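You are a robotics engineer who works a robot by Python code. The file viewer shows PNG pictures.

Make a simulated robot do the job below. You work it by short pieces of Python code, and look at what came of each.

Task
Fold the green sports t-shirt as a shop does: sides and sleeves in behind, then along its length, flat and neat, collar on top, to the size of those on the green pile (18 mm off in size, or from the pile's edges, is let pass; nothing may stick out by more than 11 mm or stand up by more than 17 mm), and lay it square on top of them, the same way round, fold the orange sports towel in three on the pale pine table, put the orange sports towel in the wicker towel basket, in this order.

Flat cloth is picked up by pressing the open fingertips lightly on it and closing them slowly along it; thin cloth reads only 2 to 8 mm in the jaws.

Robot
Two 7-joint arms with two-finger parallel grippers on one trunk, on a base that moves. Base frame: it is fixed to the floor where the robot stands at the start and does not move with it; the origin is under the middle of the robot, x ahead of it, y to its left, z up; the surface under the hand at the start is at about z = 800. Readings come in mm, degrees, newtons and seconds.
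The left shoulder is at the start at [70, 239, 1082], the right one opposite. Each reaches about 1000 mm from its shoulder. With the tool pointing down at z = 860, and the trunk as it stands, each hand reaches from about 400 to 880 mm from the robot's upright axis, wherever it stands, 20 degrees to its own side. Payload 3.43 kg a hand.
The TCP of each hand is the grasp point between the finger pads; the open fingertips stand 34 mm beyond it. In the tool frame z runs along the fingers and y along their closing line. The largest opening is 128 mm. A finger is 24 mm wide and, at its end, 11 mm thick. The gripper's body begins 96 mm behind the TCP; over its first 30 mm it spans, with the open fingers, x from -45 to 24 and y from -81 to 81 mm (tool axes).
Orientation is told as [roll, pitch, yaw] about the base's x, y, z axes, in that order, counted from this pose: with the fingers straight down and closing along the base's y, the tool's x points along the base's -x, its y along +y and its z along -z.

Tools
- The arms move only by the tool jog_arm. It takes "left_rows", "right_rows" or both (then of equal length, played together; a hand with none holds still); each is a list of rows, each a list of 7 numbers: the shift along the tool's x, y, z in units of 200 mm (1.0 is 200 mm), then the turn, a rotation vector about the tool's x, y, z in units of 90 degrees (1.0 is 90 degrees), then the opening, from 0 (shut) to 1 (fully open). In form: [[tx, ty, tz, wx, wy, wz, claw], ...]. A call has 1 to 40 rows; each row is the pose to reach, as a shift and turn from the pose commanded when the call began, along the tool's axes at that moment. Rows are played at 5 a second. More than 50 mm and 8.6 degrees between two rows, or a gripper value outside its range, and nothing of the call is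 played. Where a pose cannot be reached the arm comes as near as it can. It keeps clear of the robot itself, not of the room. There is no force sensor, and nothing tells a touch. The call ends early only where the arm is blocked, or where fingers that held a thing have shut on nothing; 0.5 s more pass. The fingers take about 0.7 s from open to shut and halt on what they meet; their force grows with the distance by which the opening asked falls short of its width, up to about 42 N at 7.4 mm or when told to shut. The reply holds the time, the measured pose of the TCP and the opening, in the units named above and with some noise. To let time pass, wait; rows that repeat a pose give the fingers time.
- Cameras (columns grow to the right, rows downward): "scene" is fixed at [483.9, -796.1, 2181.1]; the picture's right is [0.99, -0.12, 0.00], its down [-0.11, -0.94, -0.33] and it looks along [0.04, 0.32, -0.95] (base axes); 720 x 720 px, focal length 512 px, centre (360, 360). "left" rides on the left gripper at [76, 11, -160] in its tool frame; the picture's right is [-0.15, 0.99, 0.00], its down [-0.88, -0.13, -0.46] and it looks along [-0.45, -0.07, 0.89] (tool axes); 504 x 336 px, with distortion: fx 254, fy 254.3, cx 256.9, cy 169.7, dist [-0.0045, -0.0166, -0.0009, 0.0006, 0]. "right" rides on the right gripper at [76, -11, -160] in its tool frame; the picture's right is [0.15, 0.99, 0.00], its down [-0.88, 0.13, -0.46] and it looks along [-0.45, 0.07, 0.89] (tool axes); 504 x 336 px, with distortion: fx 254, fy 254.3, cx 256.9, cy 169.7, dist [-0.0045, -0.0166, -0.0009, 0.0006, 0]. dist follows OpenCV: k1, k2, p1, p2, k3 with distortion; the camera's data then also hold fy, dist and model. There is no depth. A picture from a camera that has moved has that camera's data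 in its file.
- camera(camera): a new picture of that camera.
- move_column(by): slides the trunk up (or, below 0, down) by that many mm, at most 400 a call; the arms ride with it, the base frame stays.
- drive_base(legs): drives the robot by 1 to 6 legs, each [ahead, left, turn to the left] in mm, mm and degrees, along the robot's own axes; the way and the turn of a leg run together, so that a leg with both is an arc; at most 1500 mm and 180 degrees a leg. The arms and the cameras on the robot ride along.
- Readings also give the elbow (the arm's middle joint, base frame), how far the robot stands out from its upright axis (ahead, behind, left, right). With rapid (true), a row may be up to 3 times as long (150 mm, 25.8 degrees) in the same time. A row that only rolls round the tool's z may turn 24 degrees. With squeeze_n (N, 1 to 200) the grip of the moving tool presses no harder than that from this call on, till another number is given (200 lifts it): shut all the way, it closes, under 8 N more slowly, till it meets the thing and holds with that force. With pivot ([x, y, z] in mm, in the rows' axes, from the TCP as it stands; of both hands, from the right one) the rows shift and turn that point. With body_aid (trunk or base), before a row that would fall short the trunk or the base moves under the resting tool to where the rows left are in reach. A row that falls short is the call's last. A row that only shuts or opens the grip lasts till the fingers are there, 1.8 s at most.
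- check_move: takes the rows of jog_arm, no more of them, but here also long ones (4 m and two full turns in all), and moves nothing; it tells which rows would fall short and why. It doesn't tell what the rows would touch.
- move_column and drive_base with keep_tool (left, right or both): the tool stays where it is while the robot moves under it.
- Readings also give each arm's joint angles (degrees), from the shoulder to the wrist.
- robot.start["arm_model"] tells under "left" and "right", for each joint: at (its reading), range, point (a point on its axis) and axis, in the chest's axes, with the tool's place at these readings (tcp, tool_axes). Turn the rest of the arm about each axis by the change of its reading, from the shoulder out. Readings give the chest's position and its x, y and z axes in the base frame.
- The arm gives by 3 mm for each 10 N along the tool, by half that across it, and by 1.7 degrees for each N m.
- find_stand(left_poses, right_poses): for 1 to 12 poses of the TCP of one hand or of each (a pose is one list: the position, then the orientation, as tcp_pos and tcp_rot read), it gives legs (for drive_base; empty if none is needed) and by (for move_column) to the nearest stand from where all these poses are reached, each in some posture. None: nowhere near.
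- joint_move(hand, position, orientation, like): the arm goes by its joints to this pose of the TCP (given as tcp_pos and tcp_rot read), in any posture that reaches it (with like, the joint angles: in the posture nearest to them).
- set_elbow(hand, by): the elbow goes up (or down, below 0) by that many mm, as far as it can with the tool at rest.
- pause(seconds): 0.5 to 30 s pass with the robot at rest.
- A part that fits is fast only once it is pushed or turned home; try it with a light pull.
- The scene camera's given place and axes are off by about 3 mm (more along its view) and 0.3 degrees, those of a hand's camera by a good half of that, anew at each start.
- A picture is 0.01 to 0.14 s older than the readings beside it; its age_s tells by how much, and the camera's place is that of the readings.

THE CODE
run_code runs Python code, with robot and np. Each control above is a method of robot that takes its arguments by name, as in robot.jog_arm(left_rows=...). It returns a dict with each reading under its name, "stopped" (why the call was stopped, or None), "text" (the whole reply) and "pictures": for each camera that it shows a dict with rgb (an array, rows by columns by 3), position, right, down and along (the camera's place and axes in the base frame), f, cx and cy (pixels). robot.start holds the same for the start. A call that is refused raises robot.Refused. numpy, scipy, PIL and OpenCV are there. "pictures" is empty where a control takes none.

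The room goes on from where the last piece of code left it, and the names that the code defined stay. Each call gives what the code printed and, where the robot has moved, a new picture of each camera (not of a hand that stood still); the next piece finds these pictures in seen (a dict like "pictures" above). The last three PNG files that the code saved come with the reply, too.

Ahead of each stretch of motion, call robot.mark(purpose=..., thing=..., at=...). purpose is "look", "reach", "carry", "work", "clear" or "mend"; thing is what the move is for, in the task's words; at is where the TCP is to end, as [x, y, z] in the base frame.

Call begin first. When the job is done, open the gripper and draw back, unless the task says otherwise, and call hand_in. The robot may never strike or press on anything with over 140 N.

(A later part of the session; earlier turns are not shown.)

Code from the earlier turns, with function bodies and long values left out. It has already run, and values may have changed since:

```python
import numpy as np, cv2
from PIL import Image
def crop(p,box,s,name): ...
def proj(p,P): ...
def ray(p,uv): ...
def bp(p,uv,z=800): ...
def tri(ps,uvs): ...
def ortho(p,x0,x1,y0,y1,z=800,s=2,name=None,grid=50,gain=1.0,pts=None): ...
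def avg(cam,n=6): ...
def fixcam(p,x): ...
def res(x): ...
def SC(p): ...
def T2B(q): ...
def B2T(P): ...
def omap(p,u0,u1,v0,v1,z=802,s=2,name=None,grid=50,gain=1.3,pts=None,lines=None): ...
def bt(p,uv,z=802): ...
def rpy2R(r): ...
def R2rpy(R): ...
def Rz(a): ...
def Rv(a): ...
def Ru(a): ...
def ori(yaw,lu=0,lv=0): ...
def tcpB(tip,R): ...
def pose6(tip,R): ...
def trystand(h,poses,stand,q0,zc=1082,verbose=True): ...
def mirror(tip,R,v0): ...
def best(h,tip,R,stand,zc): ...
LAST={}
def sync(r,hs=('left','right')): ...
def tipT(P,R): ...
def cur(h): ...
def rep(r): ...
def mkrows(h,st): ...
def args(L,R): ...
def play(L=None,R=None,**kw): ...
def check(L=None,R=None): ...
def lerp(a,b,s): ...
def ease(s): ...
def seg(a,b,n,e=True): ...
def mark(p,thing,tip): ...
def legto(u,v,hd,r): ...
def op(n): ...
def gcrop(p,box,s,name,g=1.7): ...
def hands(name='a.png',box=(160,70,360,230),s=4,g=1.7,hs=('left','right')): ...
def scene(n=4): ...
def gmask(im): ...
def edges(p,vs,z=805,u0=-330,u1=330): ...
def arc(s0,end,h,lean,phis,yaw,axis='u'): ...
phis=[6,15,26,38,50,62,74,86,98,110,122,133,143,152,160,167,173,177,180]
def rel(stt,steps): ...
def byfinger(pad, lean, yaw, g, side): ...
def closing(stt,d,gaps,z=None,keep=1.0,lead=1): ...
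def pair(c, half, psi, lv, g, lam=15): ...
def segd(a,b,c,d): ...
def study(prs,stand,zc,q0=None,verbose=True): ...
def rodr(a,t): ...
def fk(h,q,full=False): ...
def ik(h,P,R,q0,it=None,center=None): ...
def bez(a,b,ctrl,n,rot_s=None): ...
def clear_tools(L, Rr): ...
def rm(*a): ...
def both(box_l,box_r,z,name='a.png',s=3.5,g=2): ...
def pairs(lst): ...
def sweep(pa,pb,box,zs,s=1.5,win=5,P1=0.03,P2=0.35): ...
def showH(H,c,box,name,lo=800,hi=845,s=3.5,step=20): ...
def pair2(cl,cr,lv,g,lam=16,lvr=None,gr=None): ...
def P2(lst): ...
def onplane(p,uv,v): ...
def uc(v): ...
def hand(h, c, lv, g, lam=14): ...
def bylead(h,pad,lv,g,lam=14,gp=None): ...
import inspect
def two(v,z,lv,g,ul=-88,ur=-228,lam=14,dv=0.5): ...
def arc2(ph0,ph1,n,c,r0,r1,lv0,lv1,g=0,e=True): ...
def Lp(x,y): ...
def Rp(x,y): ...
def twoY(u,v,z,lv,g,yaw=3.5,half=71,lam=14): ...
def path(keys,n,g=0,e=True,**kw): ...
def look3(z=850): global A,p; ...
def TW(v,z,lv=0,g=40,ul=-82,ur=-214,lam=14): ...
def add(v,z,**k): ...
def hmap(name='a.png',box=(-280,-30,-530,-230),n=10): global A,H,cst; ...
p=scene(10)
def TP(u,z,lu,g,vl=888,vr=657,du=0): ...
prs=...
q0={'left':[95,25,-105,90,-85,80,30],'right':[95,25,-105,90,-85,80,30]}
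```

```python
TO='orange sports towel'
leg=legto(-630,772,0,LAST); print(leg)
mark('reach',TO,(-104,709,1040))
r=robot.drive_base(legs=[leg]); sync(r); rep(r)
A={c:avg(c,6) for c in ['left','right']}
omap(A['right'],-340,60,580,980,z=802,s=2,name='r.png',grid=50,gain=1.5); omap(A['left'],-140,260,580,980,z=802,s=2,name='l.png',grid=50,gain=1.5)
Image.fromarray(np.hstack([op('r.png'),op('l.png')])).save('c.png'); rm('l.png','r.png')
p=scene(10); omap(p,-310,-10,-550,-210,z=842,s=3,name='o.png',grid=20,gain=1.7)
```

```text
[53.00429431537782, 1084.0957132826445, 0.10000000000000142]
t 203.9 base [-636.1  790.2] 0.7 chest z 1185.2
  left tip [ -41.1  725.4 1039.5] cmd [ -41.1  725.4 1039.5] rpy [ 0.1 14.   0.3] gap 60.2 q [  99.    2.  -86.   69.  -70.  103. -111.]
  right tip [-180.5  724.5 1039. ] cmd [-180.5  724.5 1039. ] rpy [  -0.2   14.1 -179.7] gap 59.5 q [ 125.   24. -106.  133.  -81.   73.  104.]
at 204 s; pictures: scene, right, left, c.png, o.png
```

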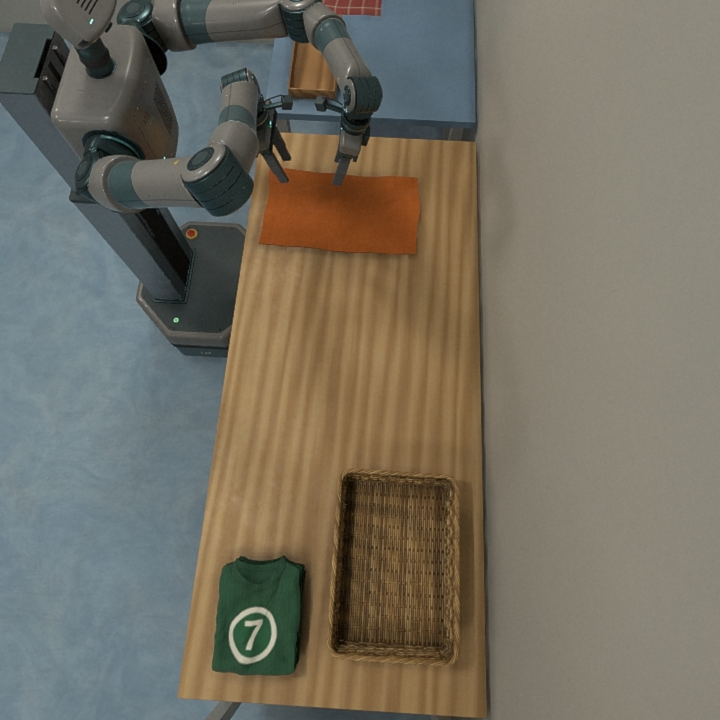

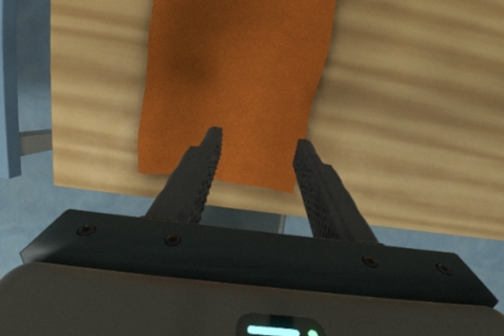

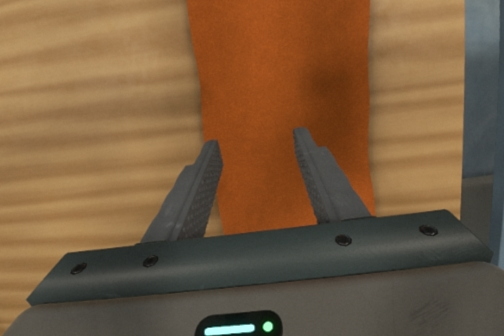

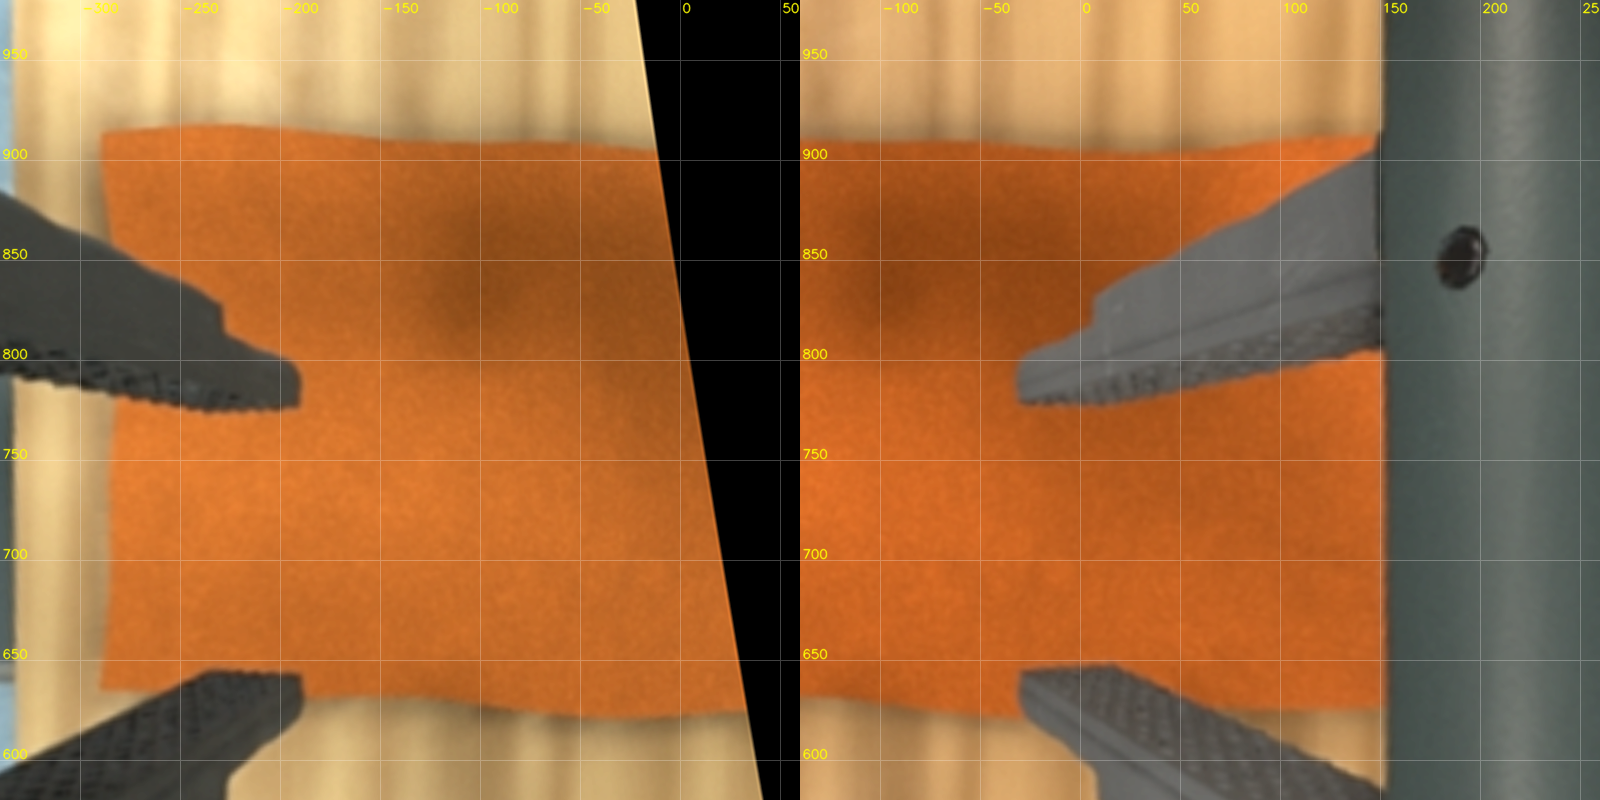

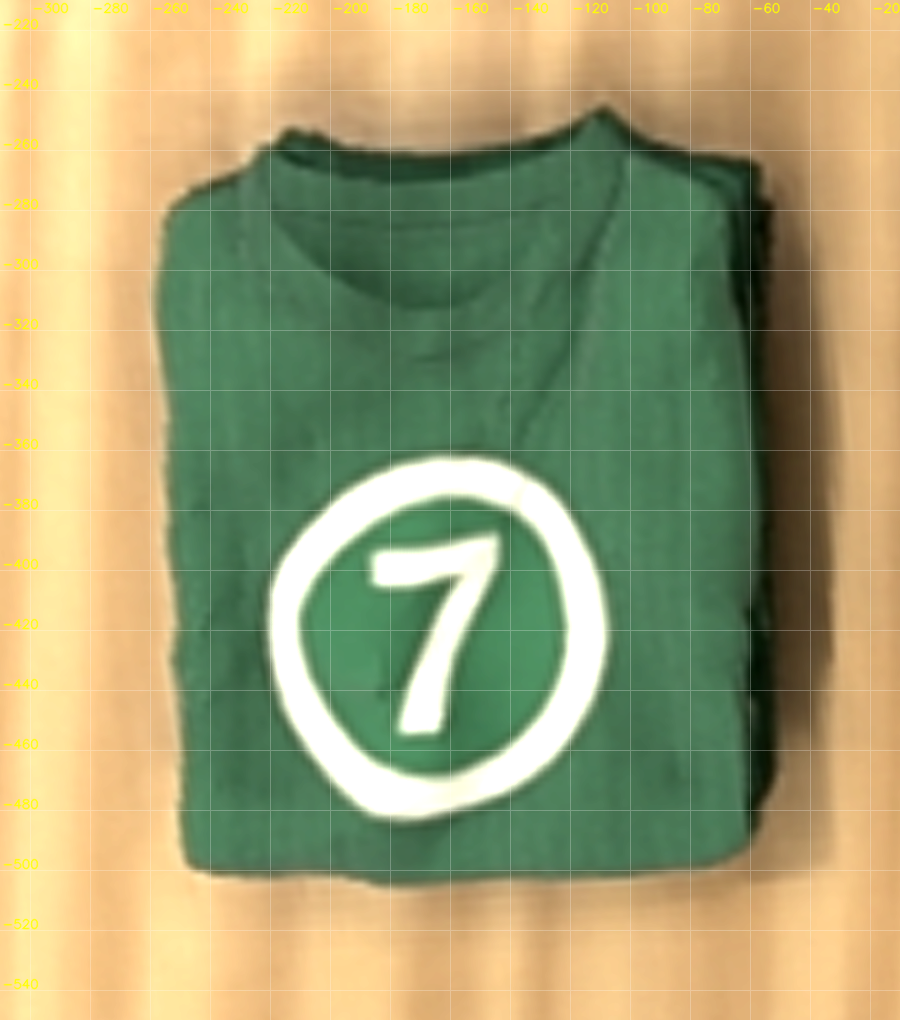

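```python
def TP(u,z,lu,g,vl=886,vr=650,du=0): return (np.array([u+du,vl,z],float),ori(90,lu),g),(np.array([u-du,vr,z],float),ori(-90,lu),g)
a,b=TP(172,848,0,36)
L=bez(cur('left'),a,(130,880,985),15); R=bez(cur('right'),b,(60,640,1000),15)
check(L,R); print(clear_tools(L,R))
```

```text
every row is in reach
[31. 25. 22. 24. 29. 36. 42. 47. 49. 50. 49. 46. 43. 39. 36.]
at 204 s; pictures: scene
```

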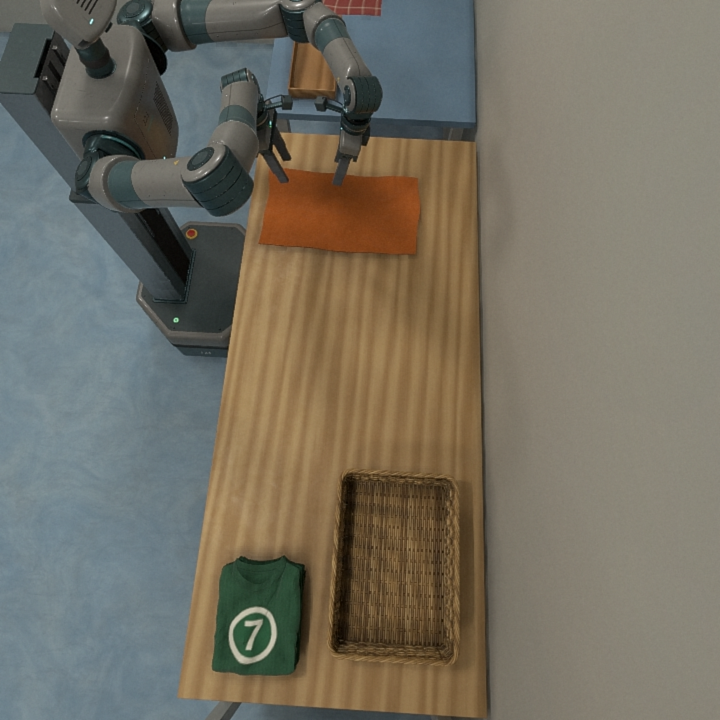

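```python
mark('reach',TO,(172,768,801))
r=play(L,R)
A=both((100,240,820,940),(100,240,600,720),802,name='c.png',s=5,g=1.4)
```

```text
t 208.7 base [-636.1  790.4] 0.7 chest z 1184.3
  left tip [172.4 886.  847.8] cmd [172. 886. 848.] rpy [-0.1  0.1 89.9] gap 35.2 q [ 87.   4. -97.  35. -85.  83. -60.]
  right tip [172.5 649.5 848.5] cmd [172. 650. 848.] rpy [ -0.1  -0.1 -90.1] gap 35.6 q [  90.   10. -106.   41.  -78.   80.  -59.]
at 209 s; pictures: scene, right, left, c.png
```

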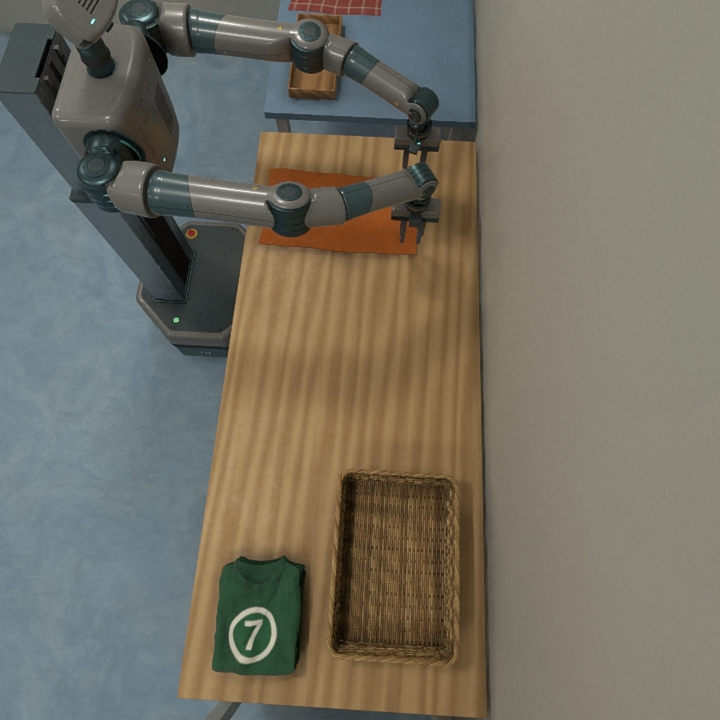

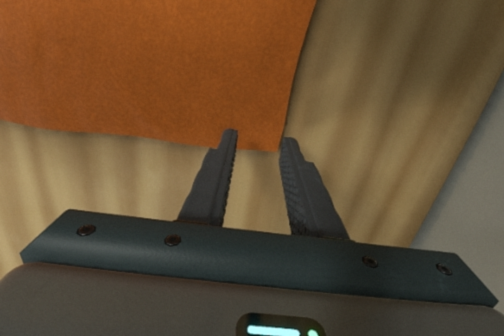

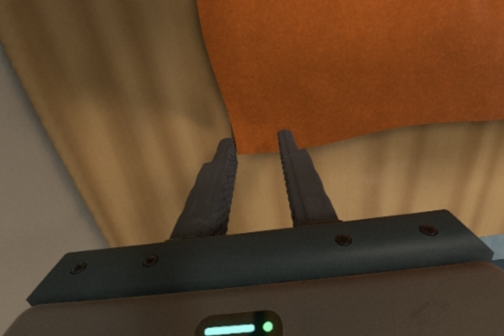

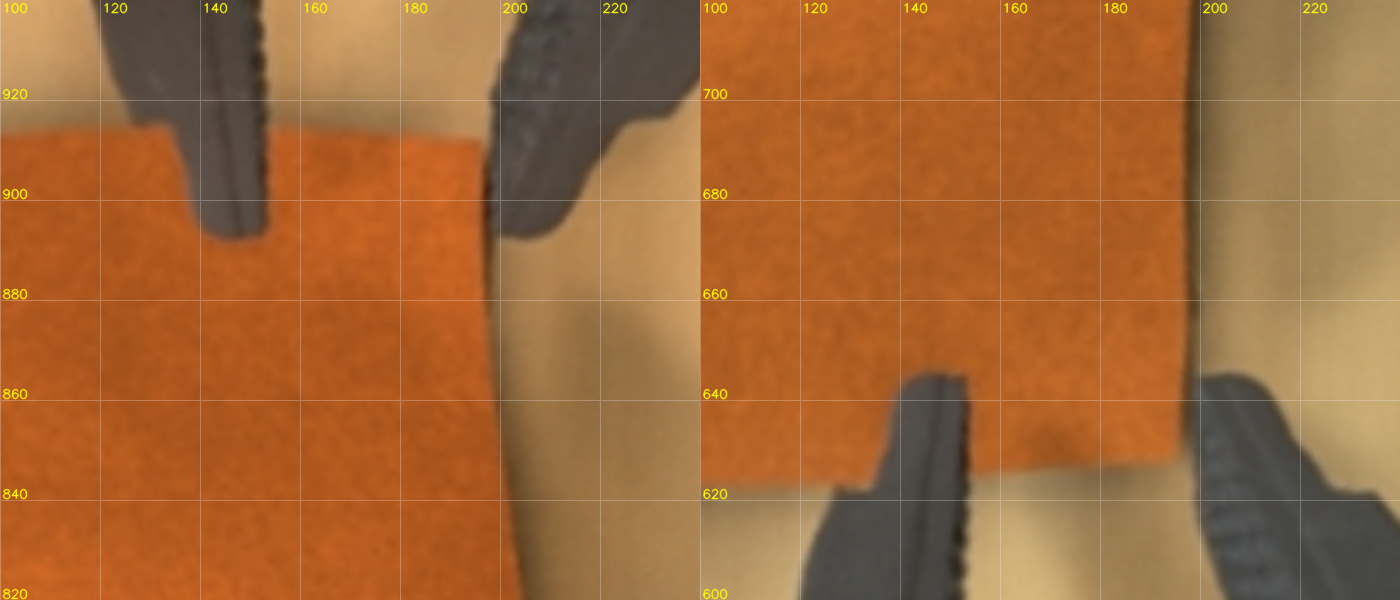

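```python
VL,VR=891,649
S=[TP(172.5,z,0,36,VL,VR) for z in (828,812,804,800.5,800.5)]
r=play([s_[0] for s_ in S],[s_[1] for s_ in S])
gaps=[30,24,18,12,6,0,0]
L=closing(cur('left'),(-1,0,0),gaps); R=closing(cur('right'),(-1,0,0),gaps)
r=play(L,R)
hands('c.png',g=1.5)
```

```text
t 209.9 base [-636.1  790.3] 0.7 chest z 1184.6
  left tip [172.8 890.5 803.3] cmd [172.5 891.  800.5] rpy [-0.2  0.2 89.9] gap 35.2 q [ 84.   2. -98.  31. -86.  80. -62.]
  right tip [173.5 648.2 804.2] cmd [172.5 649.  800.5] rpy [  0.1  -0.1 -90.1] gap 35.5 q [  86.    9. -106.   37.  -79.   77.  -62.]
t 217.0 base [-636.1  790.4] 0.7 chest z 1184.4
  left tip [157.5 889.7 803.4] cmd [157.  891.  800.5] rpy [-0.2  0.1 89.9] gap 8.8 q [ 84.   6. -98.  41. -87.  79. -56.]
  right tip [158.3 650.6 804.4] cmd [157.  649.  800.5] rpy [  0.3   0.  -89.8] gap 8.6 q [  87.   12. -106.   46.  -80.   75.  -56.]
at 217 s; pictures: scene, right, left, c.png
```

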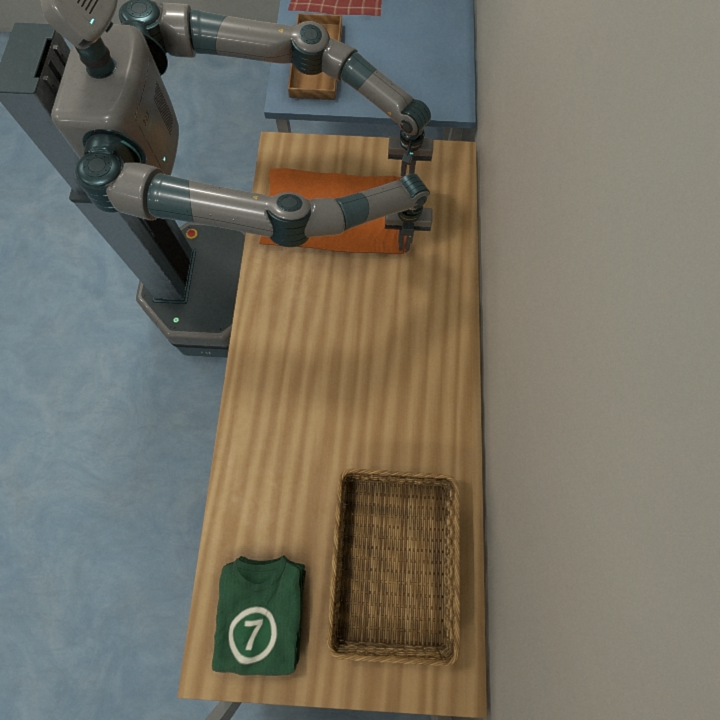

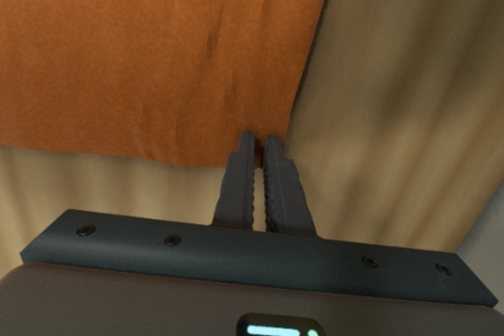

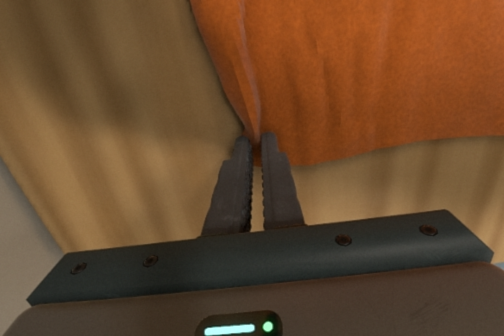

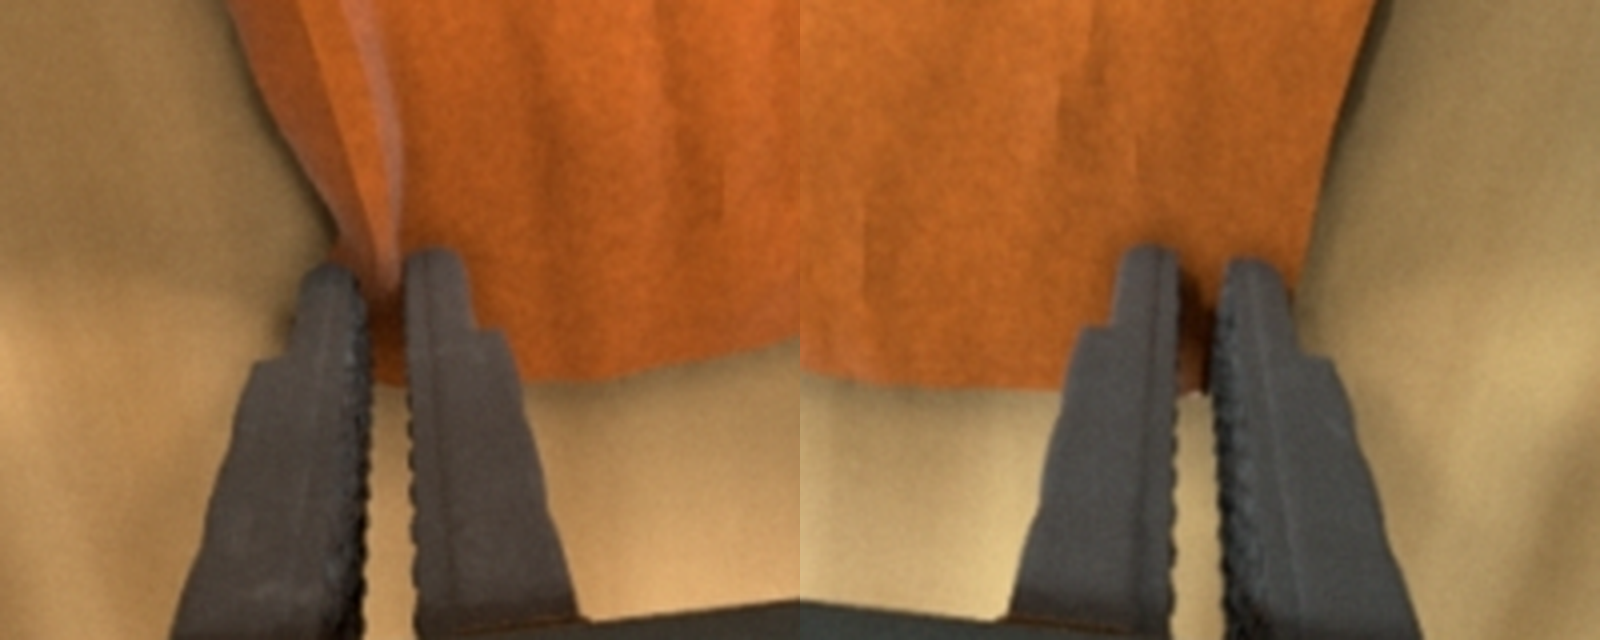

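```python
print(r['text'][:600])
A={c:avg(c,8) for c in ['left','right']}
gcrop(A['left'],(215,100,305,185),10,'l.png',2.6); gcrop(A['right'],(215,100,305,185),10,'r.png',2.6)
Image.fromarray(np.hstack([op('l.png'),op('r.png')])).save('a.png'); rm('l.png','r.png')
A=both((60,240,760,940),(60,240,600,780),803,name='c.png',s=4,g=1.5)
```

```text
t: 217.0
left_tcp_pos: [761.4, 245.3, 837.4]
left_tcp_rot: [-0.2, 0.1, 79.7]
left_finger_gap: 8.8
left_joint angles: [84.2, 6.4, -98.5, 40.7, -87.1, 79.2, -56.0]
left_elbow: [496.0, 455.0, 1136.0]
right_tcp_pos: [719.7, 9.8, 838.4]
right_tcp_rot: [0.3, 0.0, -100.0]
right_finger_gap: 8.6
right_joint angles: [87.2, 12.0, -106.5, 46.1, -80.2, 75.4, -56.5]
right_elbow: [400.0, -90.0, 1155.0]
left joints allow a turn about the tool's z of: [110.0, -230.0]
right joints allow a turn about the tool's z of: [230.0, -110.0]
trunk travel left (down, up): [-666.0, 274.0]
robot x, y, heading: [-37.2, 288.1
at 217 s; pictures: a.png, c.png
```

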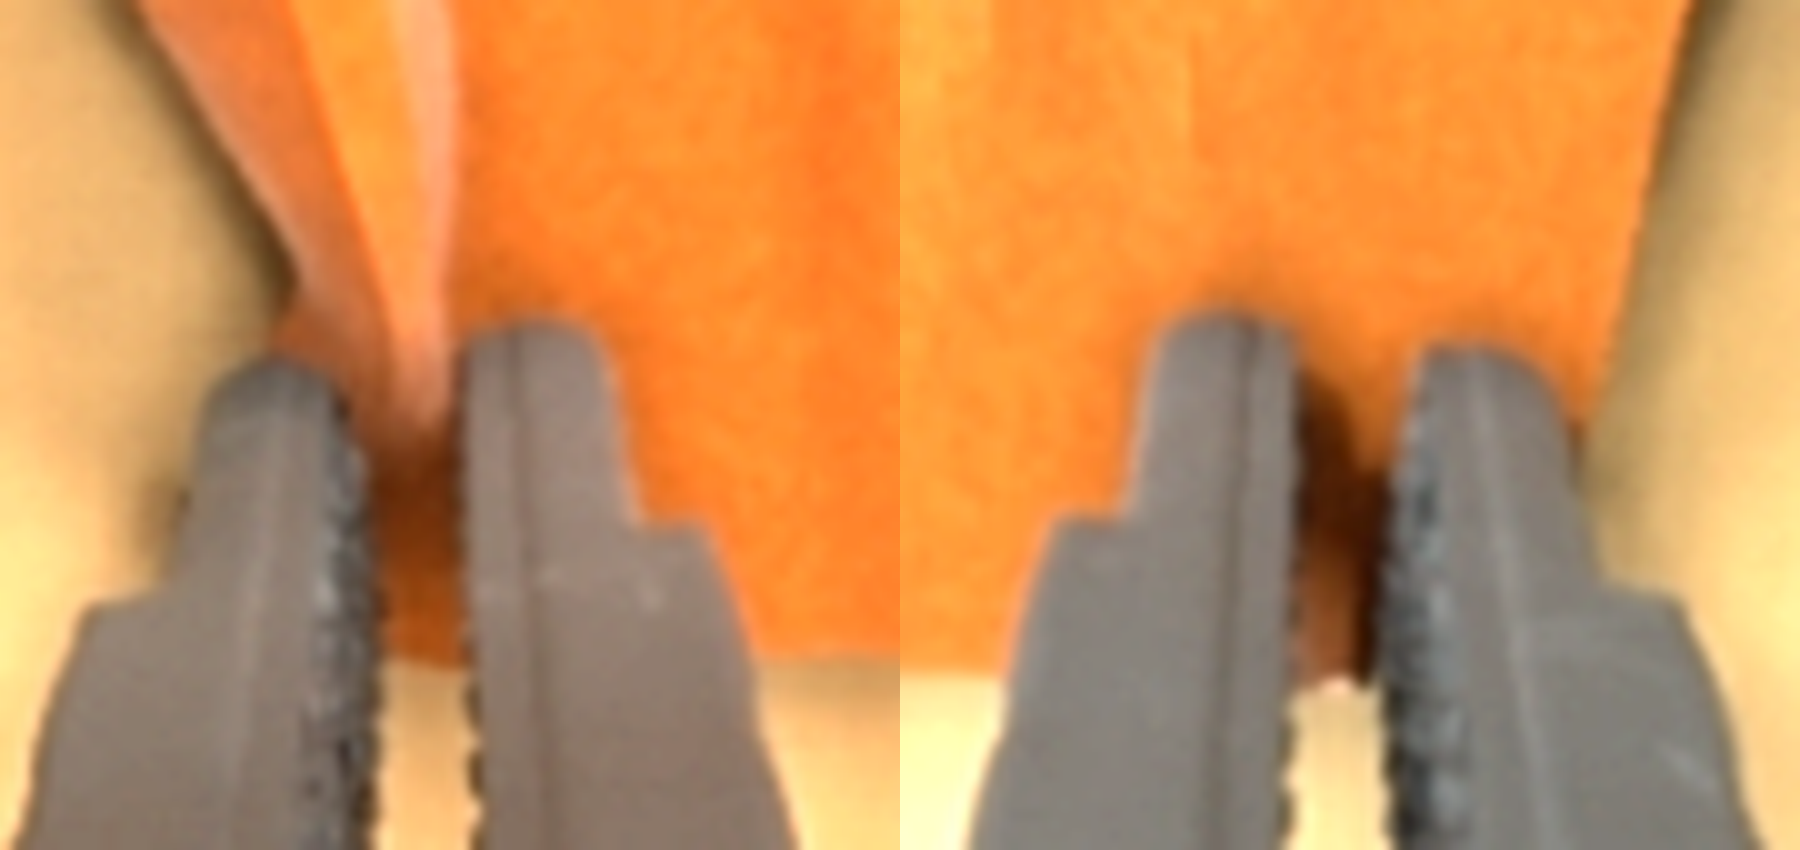

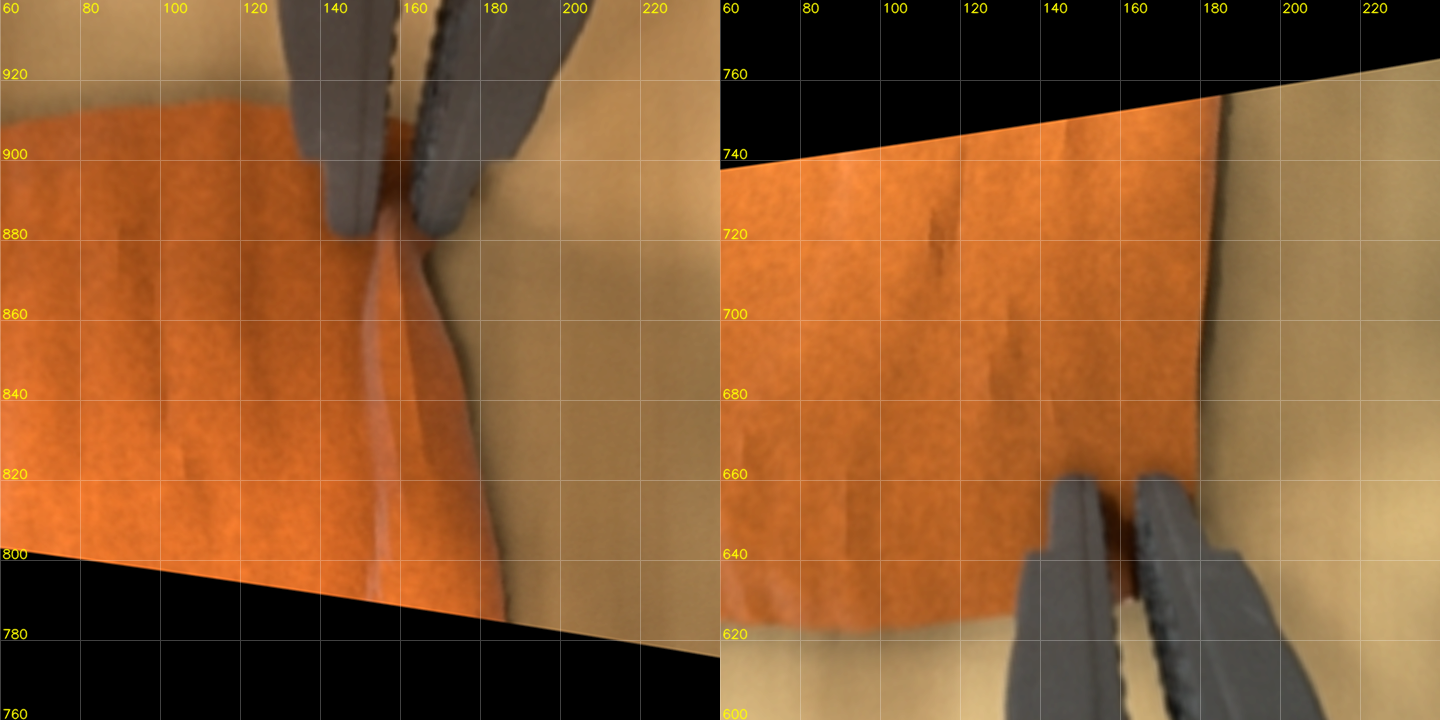

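```python
sL=(np.array([157,891,804.]),)+cur('left')[1:]; sR=(np.array([158,649.5,804.]),)+cur('right')[1:]
eL=(-62,888,816); eR=(-76,648,816)
ph1=[6,15,26,38,50,62,73,82,88]
L=arc(sL,eL,88,-36,ph1,90); R=arc(sR,eR,96,-36,ph1,-90)
mark('work',TO,(-69,768,816))
r=play(L,R)
hands('c.png',box=(100,0,420,230),s=3,g=1.4)
```

```text
t 220.7 base [-636.1  790.4] 0.7 chest z 1188.1
  left tip [ 51.8 890.  897.1] cmd [ 51.3 889.6 897.7] rpy [-17.5   0.2  90. ] gap 2.9 q [  95.   26. -102.   99. -104.   74.  -15.]
  right tip [ 44.7 648.5 906.2] cmd [ 45.1 648.8 905.7] rpy [ 17.5   0.  -89.8] gap 3.1 q [ 103.   31. -112.  103. -100.   68.  -15.]
at 221 s; pictures: scene, right, left, c.png
```

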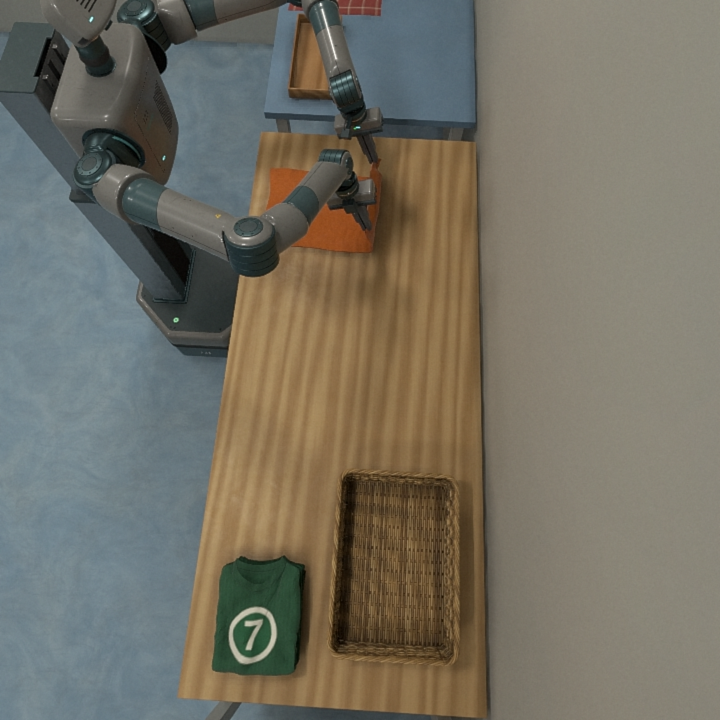

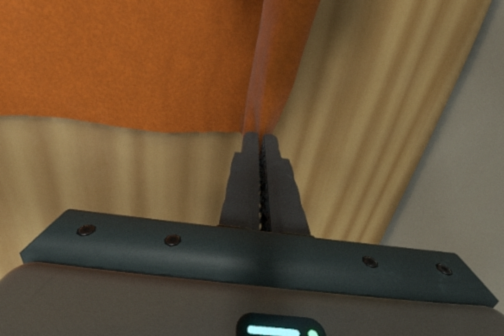

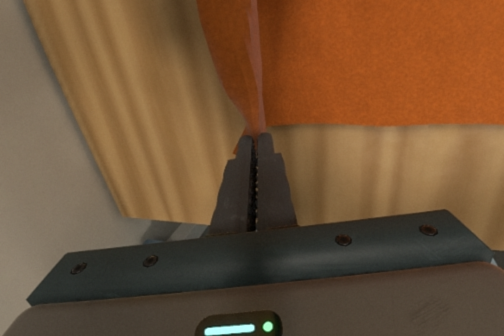

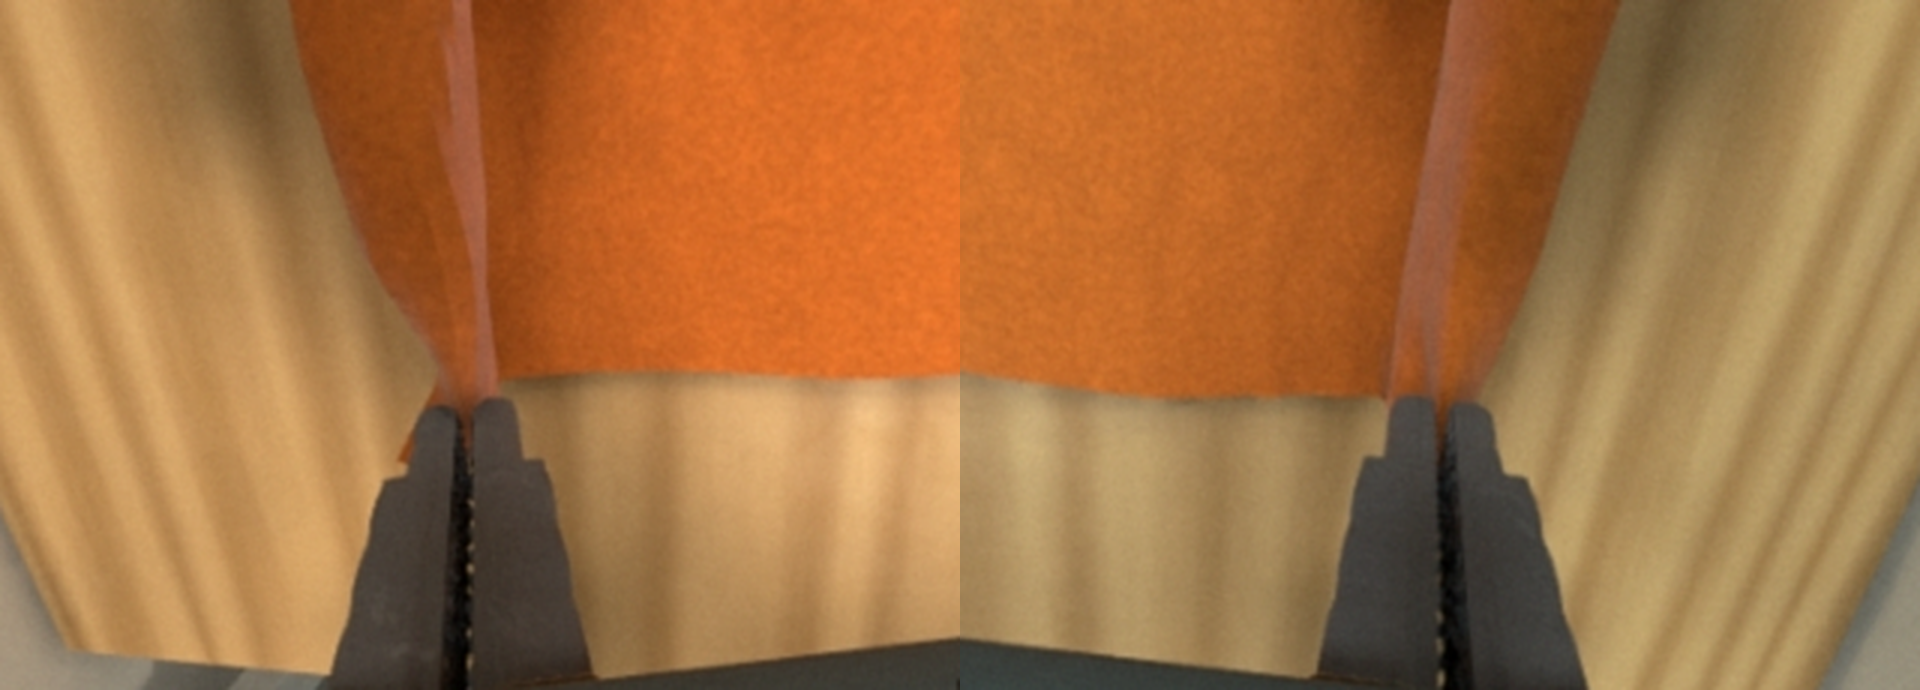

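```python
ph2=[96,108,121,133,144,154,163,170,176,180]
eL=(-62,887,818); eR=(-72,648,818)
L=arc(sL,eL,86,-40,ph2,90); R=arc(sR,eR,94,-40,ph2,-90)
r=play(L,R)
A=both((-160,120,760,940),(-160,120,600,780),808,name='c.png',s=3.2,g=1.5)
p=scene(6); omap(p,-340,260,580,980,z=806,s=2,name='o.png',grid=50,gain=1.3)
```

```text
t 223.3 base [-636.1  790.4] 0.7 chest z 1187.3
  left tip [-61.9 886.9 817.9] cmd [-62. 887. 818.] rpy [-39.9   0.   90. ] gap 2.7 q [  85.   27. -115.  130. -150.   87.   24.]
  right tip [-72.2 647.9 818.4] cmd [-72. 648. 818.] rpy [ 40.    0.1 -89.9] gap 3.1 q [  90.   33. -123.  135. -153.   83.   28.]
at 223 s; pictures: scene, right, left, c.png, o.png
```

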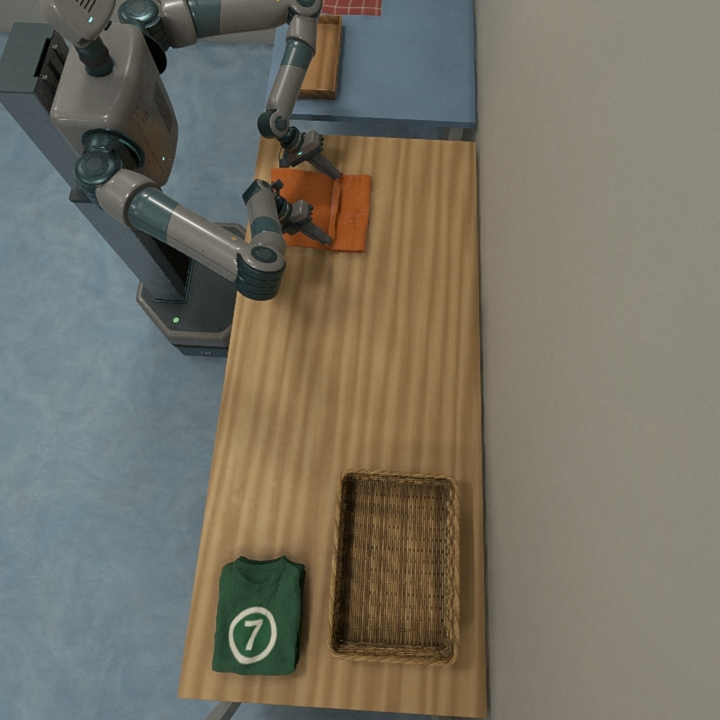

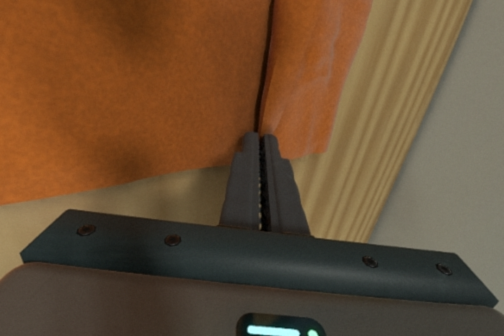

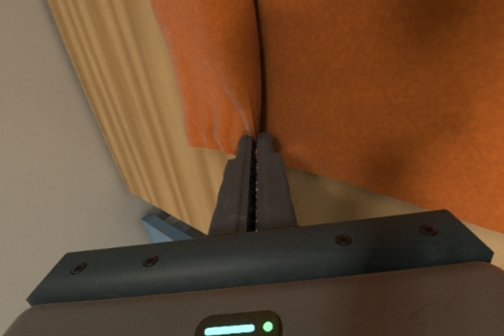

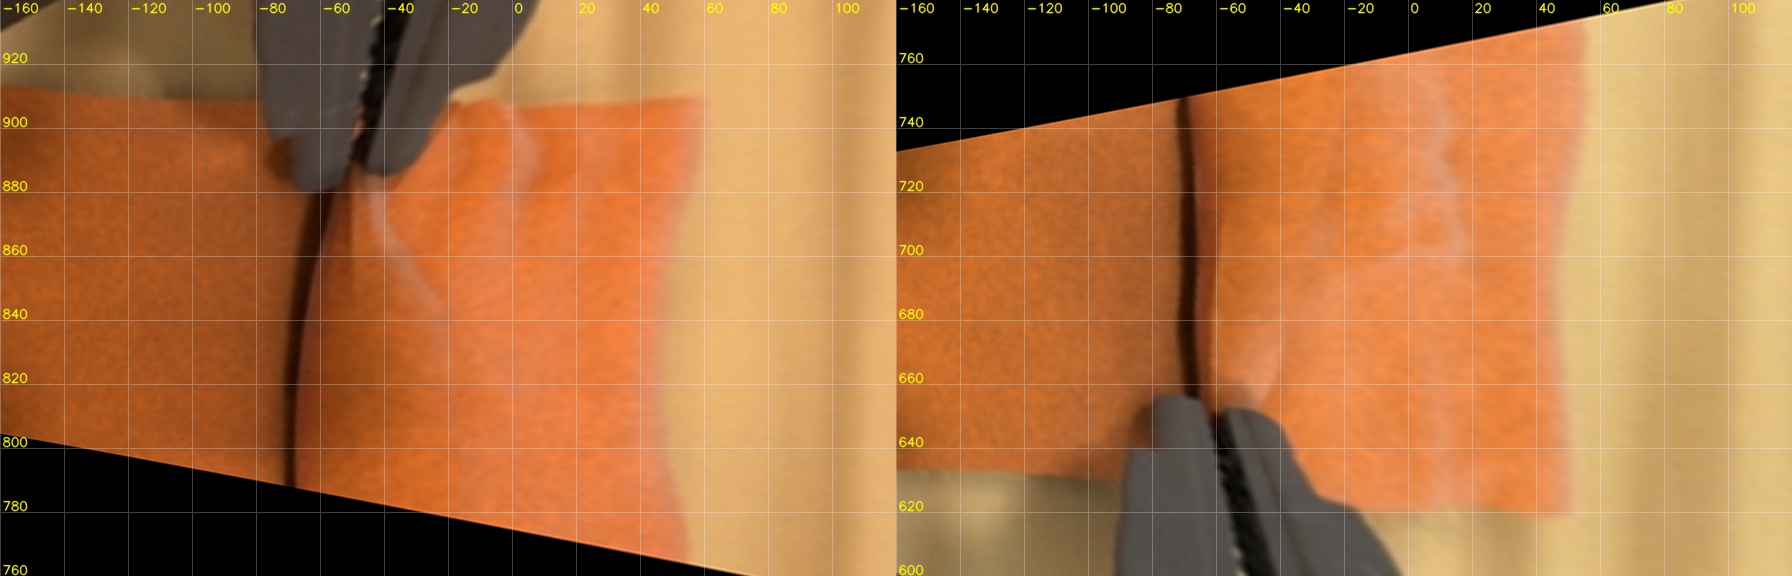

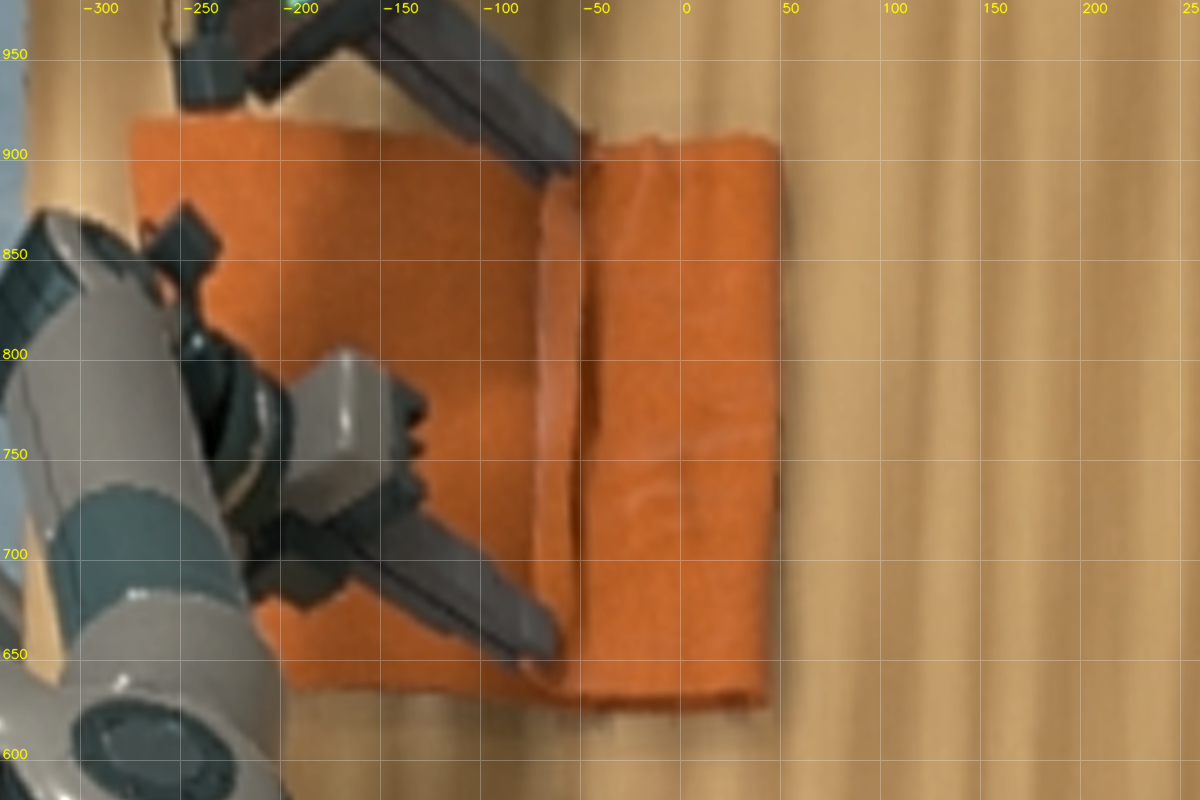

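```python
L=[];R=[]
for du,z,ln,g in [(0,819.5,-35,10),(-3,819.5,-28,17),(-9,818.5,-21,24),(-18,816.5,-14,30),(-29,814.5,-8,30),(-41,813.5,-4,30),(-53,814,-1,30),(-68,820,0,32)]:
    L.append(byfinger((-61+du,887,z),ln,90,g,1)); R.append(byfinger((-71+du*0.9,648,z),ln,-90,g,1))
mark('clear',TO,(-140,768,820))
r=play(L,R)
a,b=TP(-257,846,0,36,893,656)
L=bez(cur('left'),a,(-190,890,862),6); R=bez(cur('right'),b,(-190,652,862),6)
mark('reach',TO,(-257,775,801))
r=play(L,R)
A=both((-320,-40,760,940),(-320,-40,600,780),804,name='c.png',s=3.2,g=1.5)
p=scene(6); omap(p,-340,260,580,980,z=806,s=2,name='o.png',grid=50,gain=1.3)
```

```text
t 225.6 base [-636.1  790.4] 0.7 chest z 1186.2
  left tip [-144.7  887.3  820. ] cmd [-145.  887.  820.] rpy [-0.1  0.2 90.1] gap 32.8 q [  90.   29. -107.  119.  -98.   75.    1.]
  right tip [-147.6  647.8  821. ] cmd [-148.2  648.   820. ] rpy [  0.1  -0.1 -89.9] gap 32.9 q [  98.   34. -117.  122.  -97.   67.   -1.]
t 227.4 base [-636.1  790.4] 0.7 chest z 1184.9
  left tip [-256.2  893.5  846. ] cmd [-257.  893.  846.] rpy [-0.3  0.2 90.1] gap 35.8 q [  92.   29. -106.  139. -101.   78.   20.]
  right tip [-256.8  655.3  846.6] cmd [-257.  656.  846.] rpy [  0.3   0.  -89.9] gap 35.9 q [ 100.   33. -117.  141. -102.   70.   19.]
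at 227 s; pictures: scene, right, left, c.png, o.png
```

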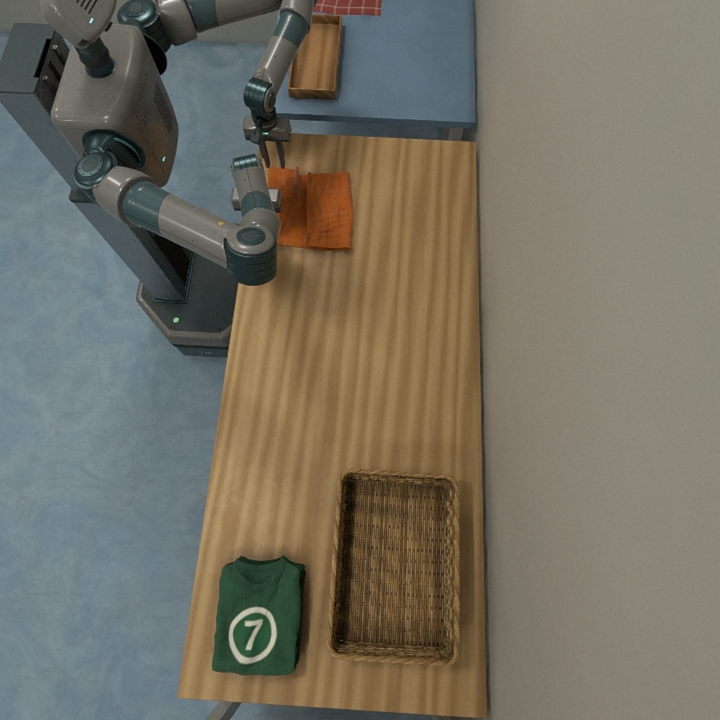

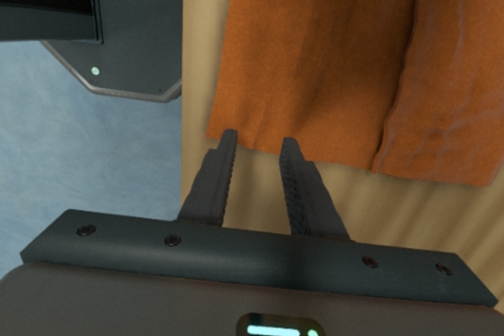

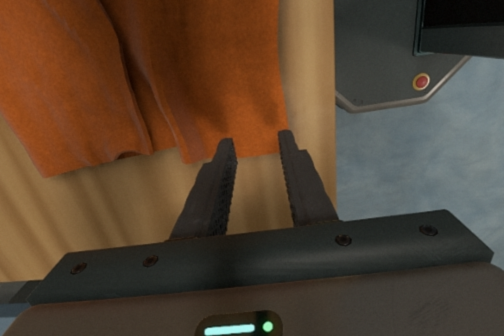

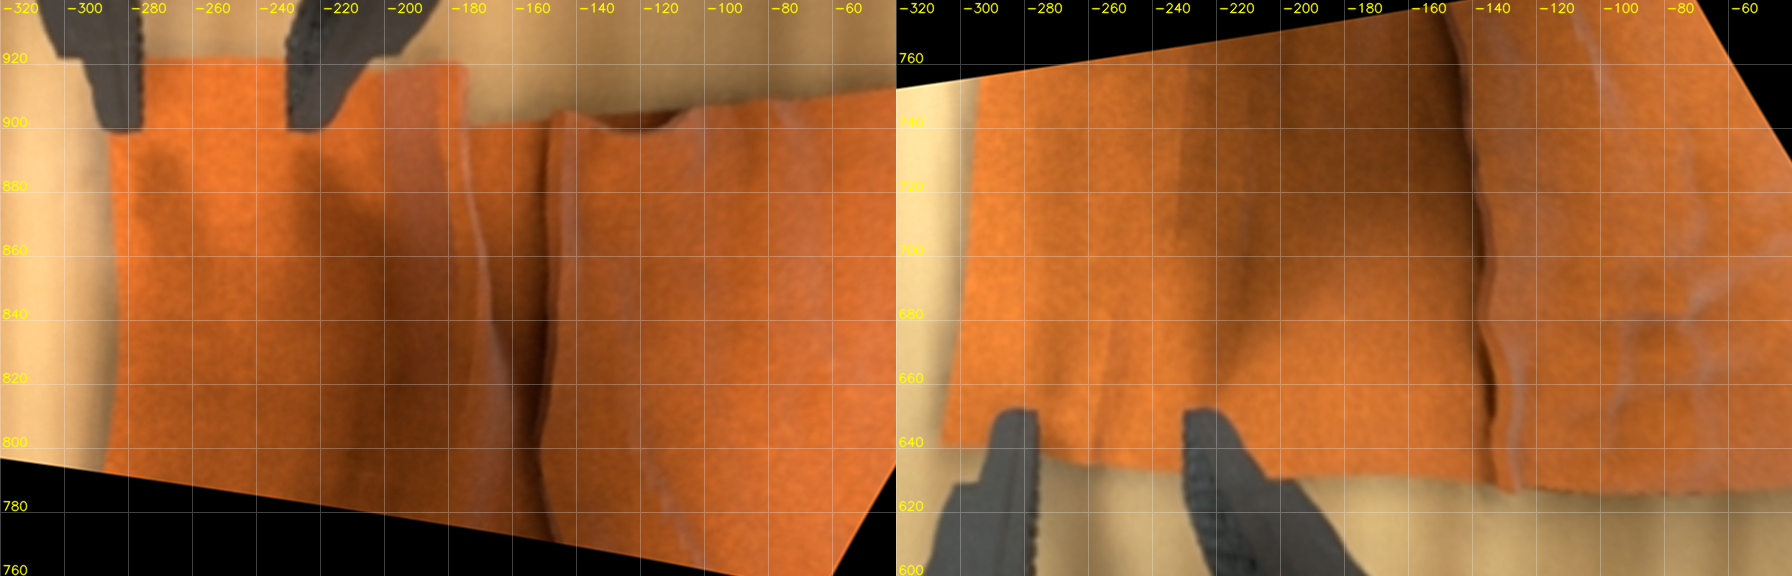

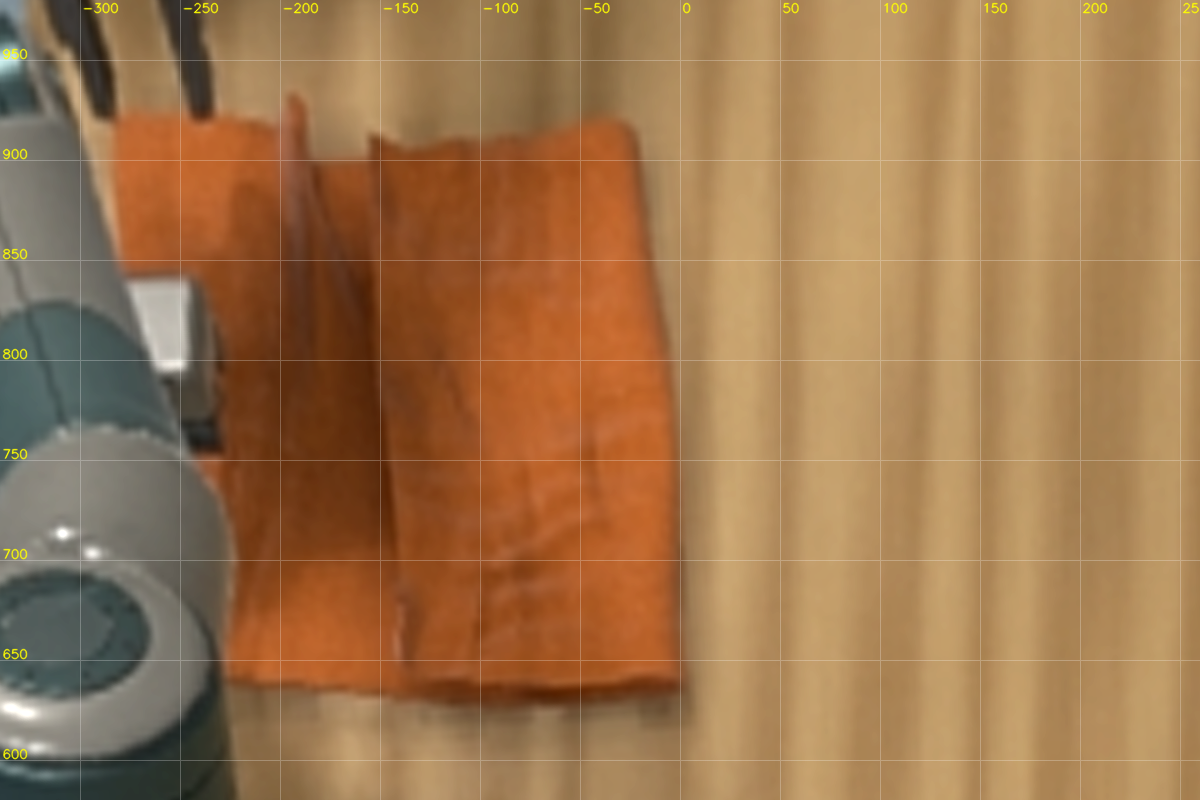

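```python
A={c:avg(c,8) for c in ['left','right']}
gcrop(A['left'],(0,0,310,210),4,'l.png',1.7); gcrop(A['right'],(194,0,504,210),4,'r.png',1.7)
p=scene(10); gcrop(p,(255,155,365,260),10,'s.png',1.4)
```

```text
at 227 s; pictures: l.png, r.png, s.png
```

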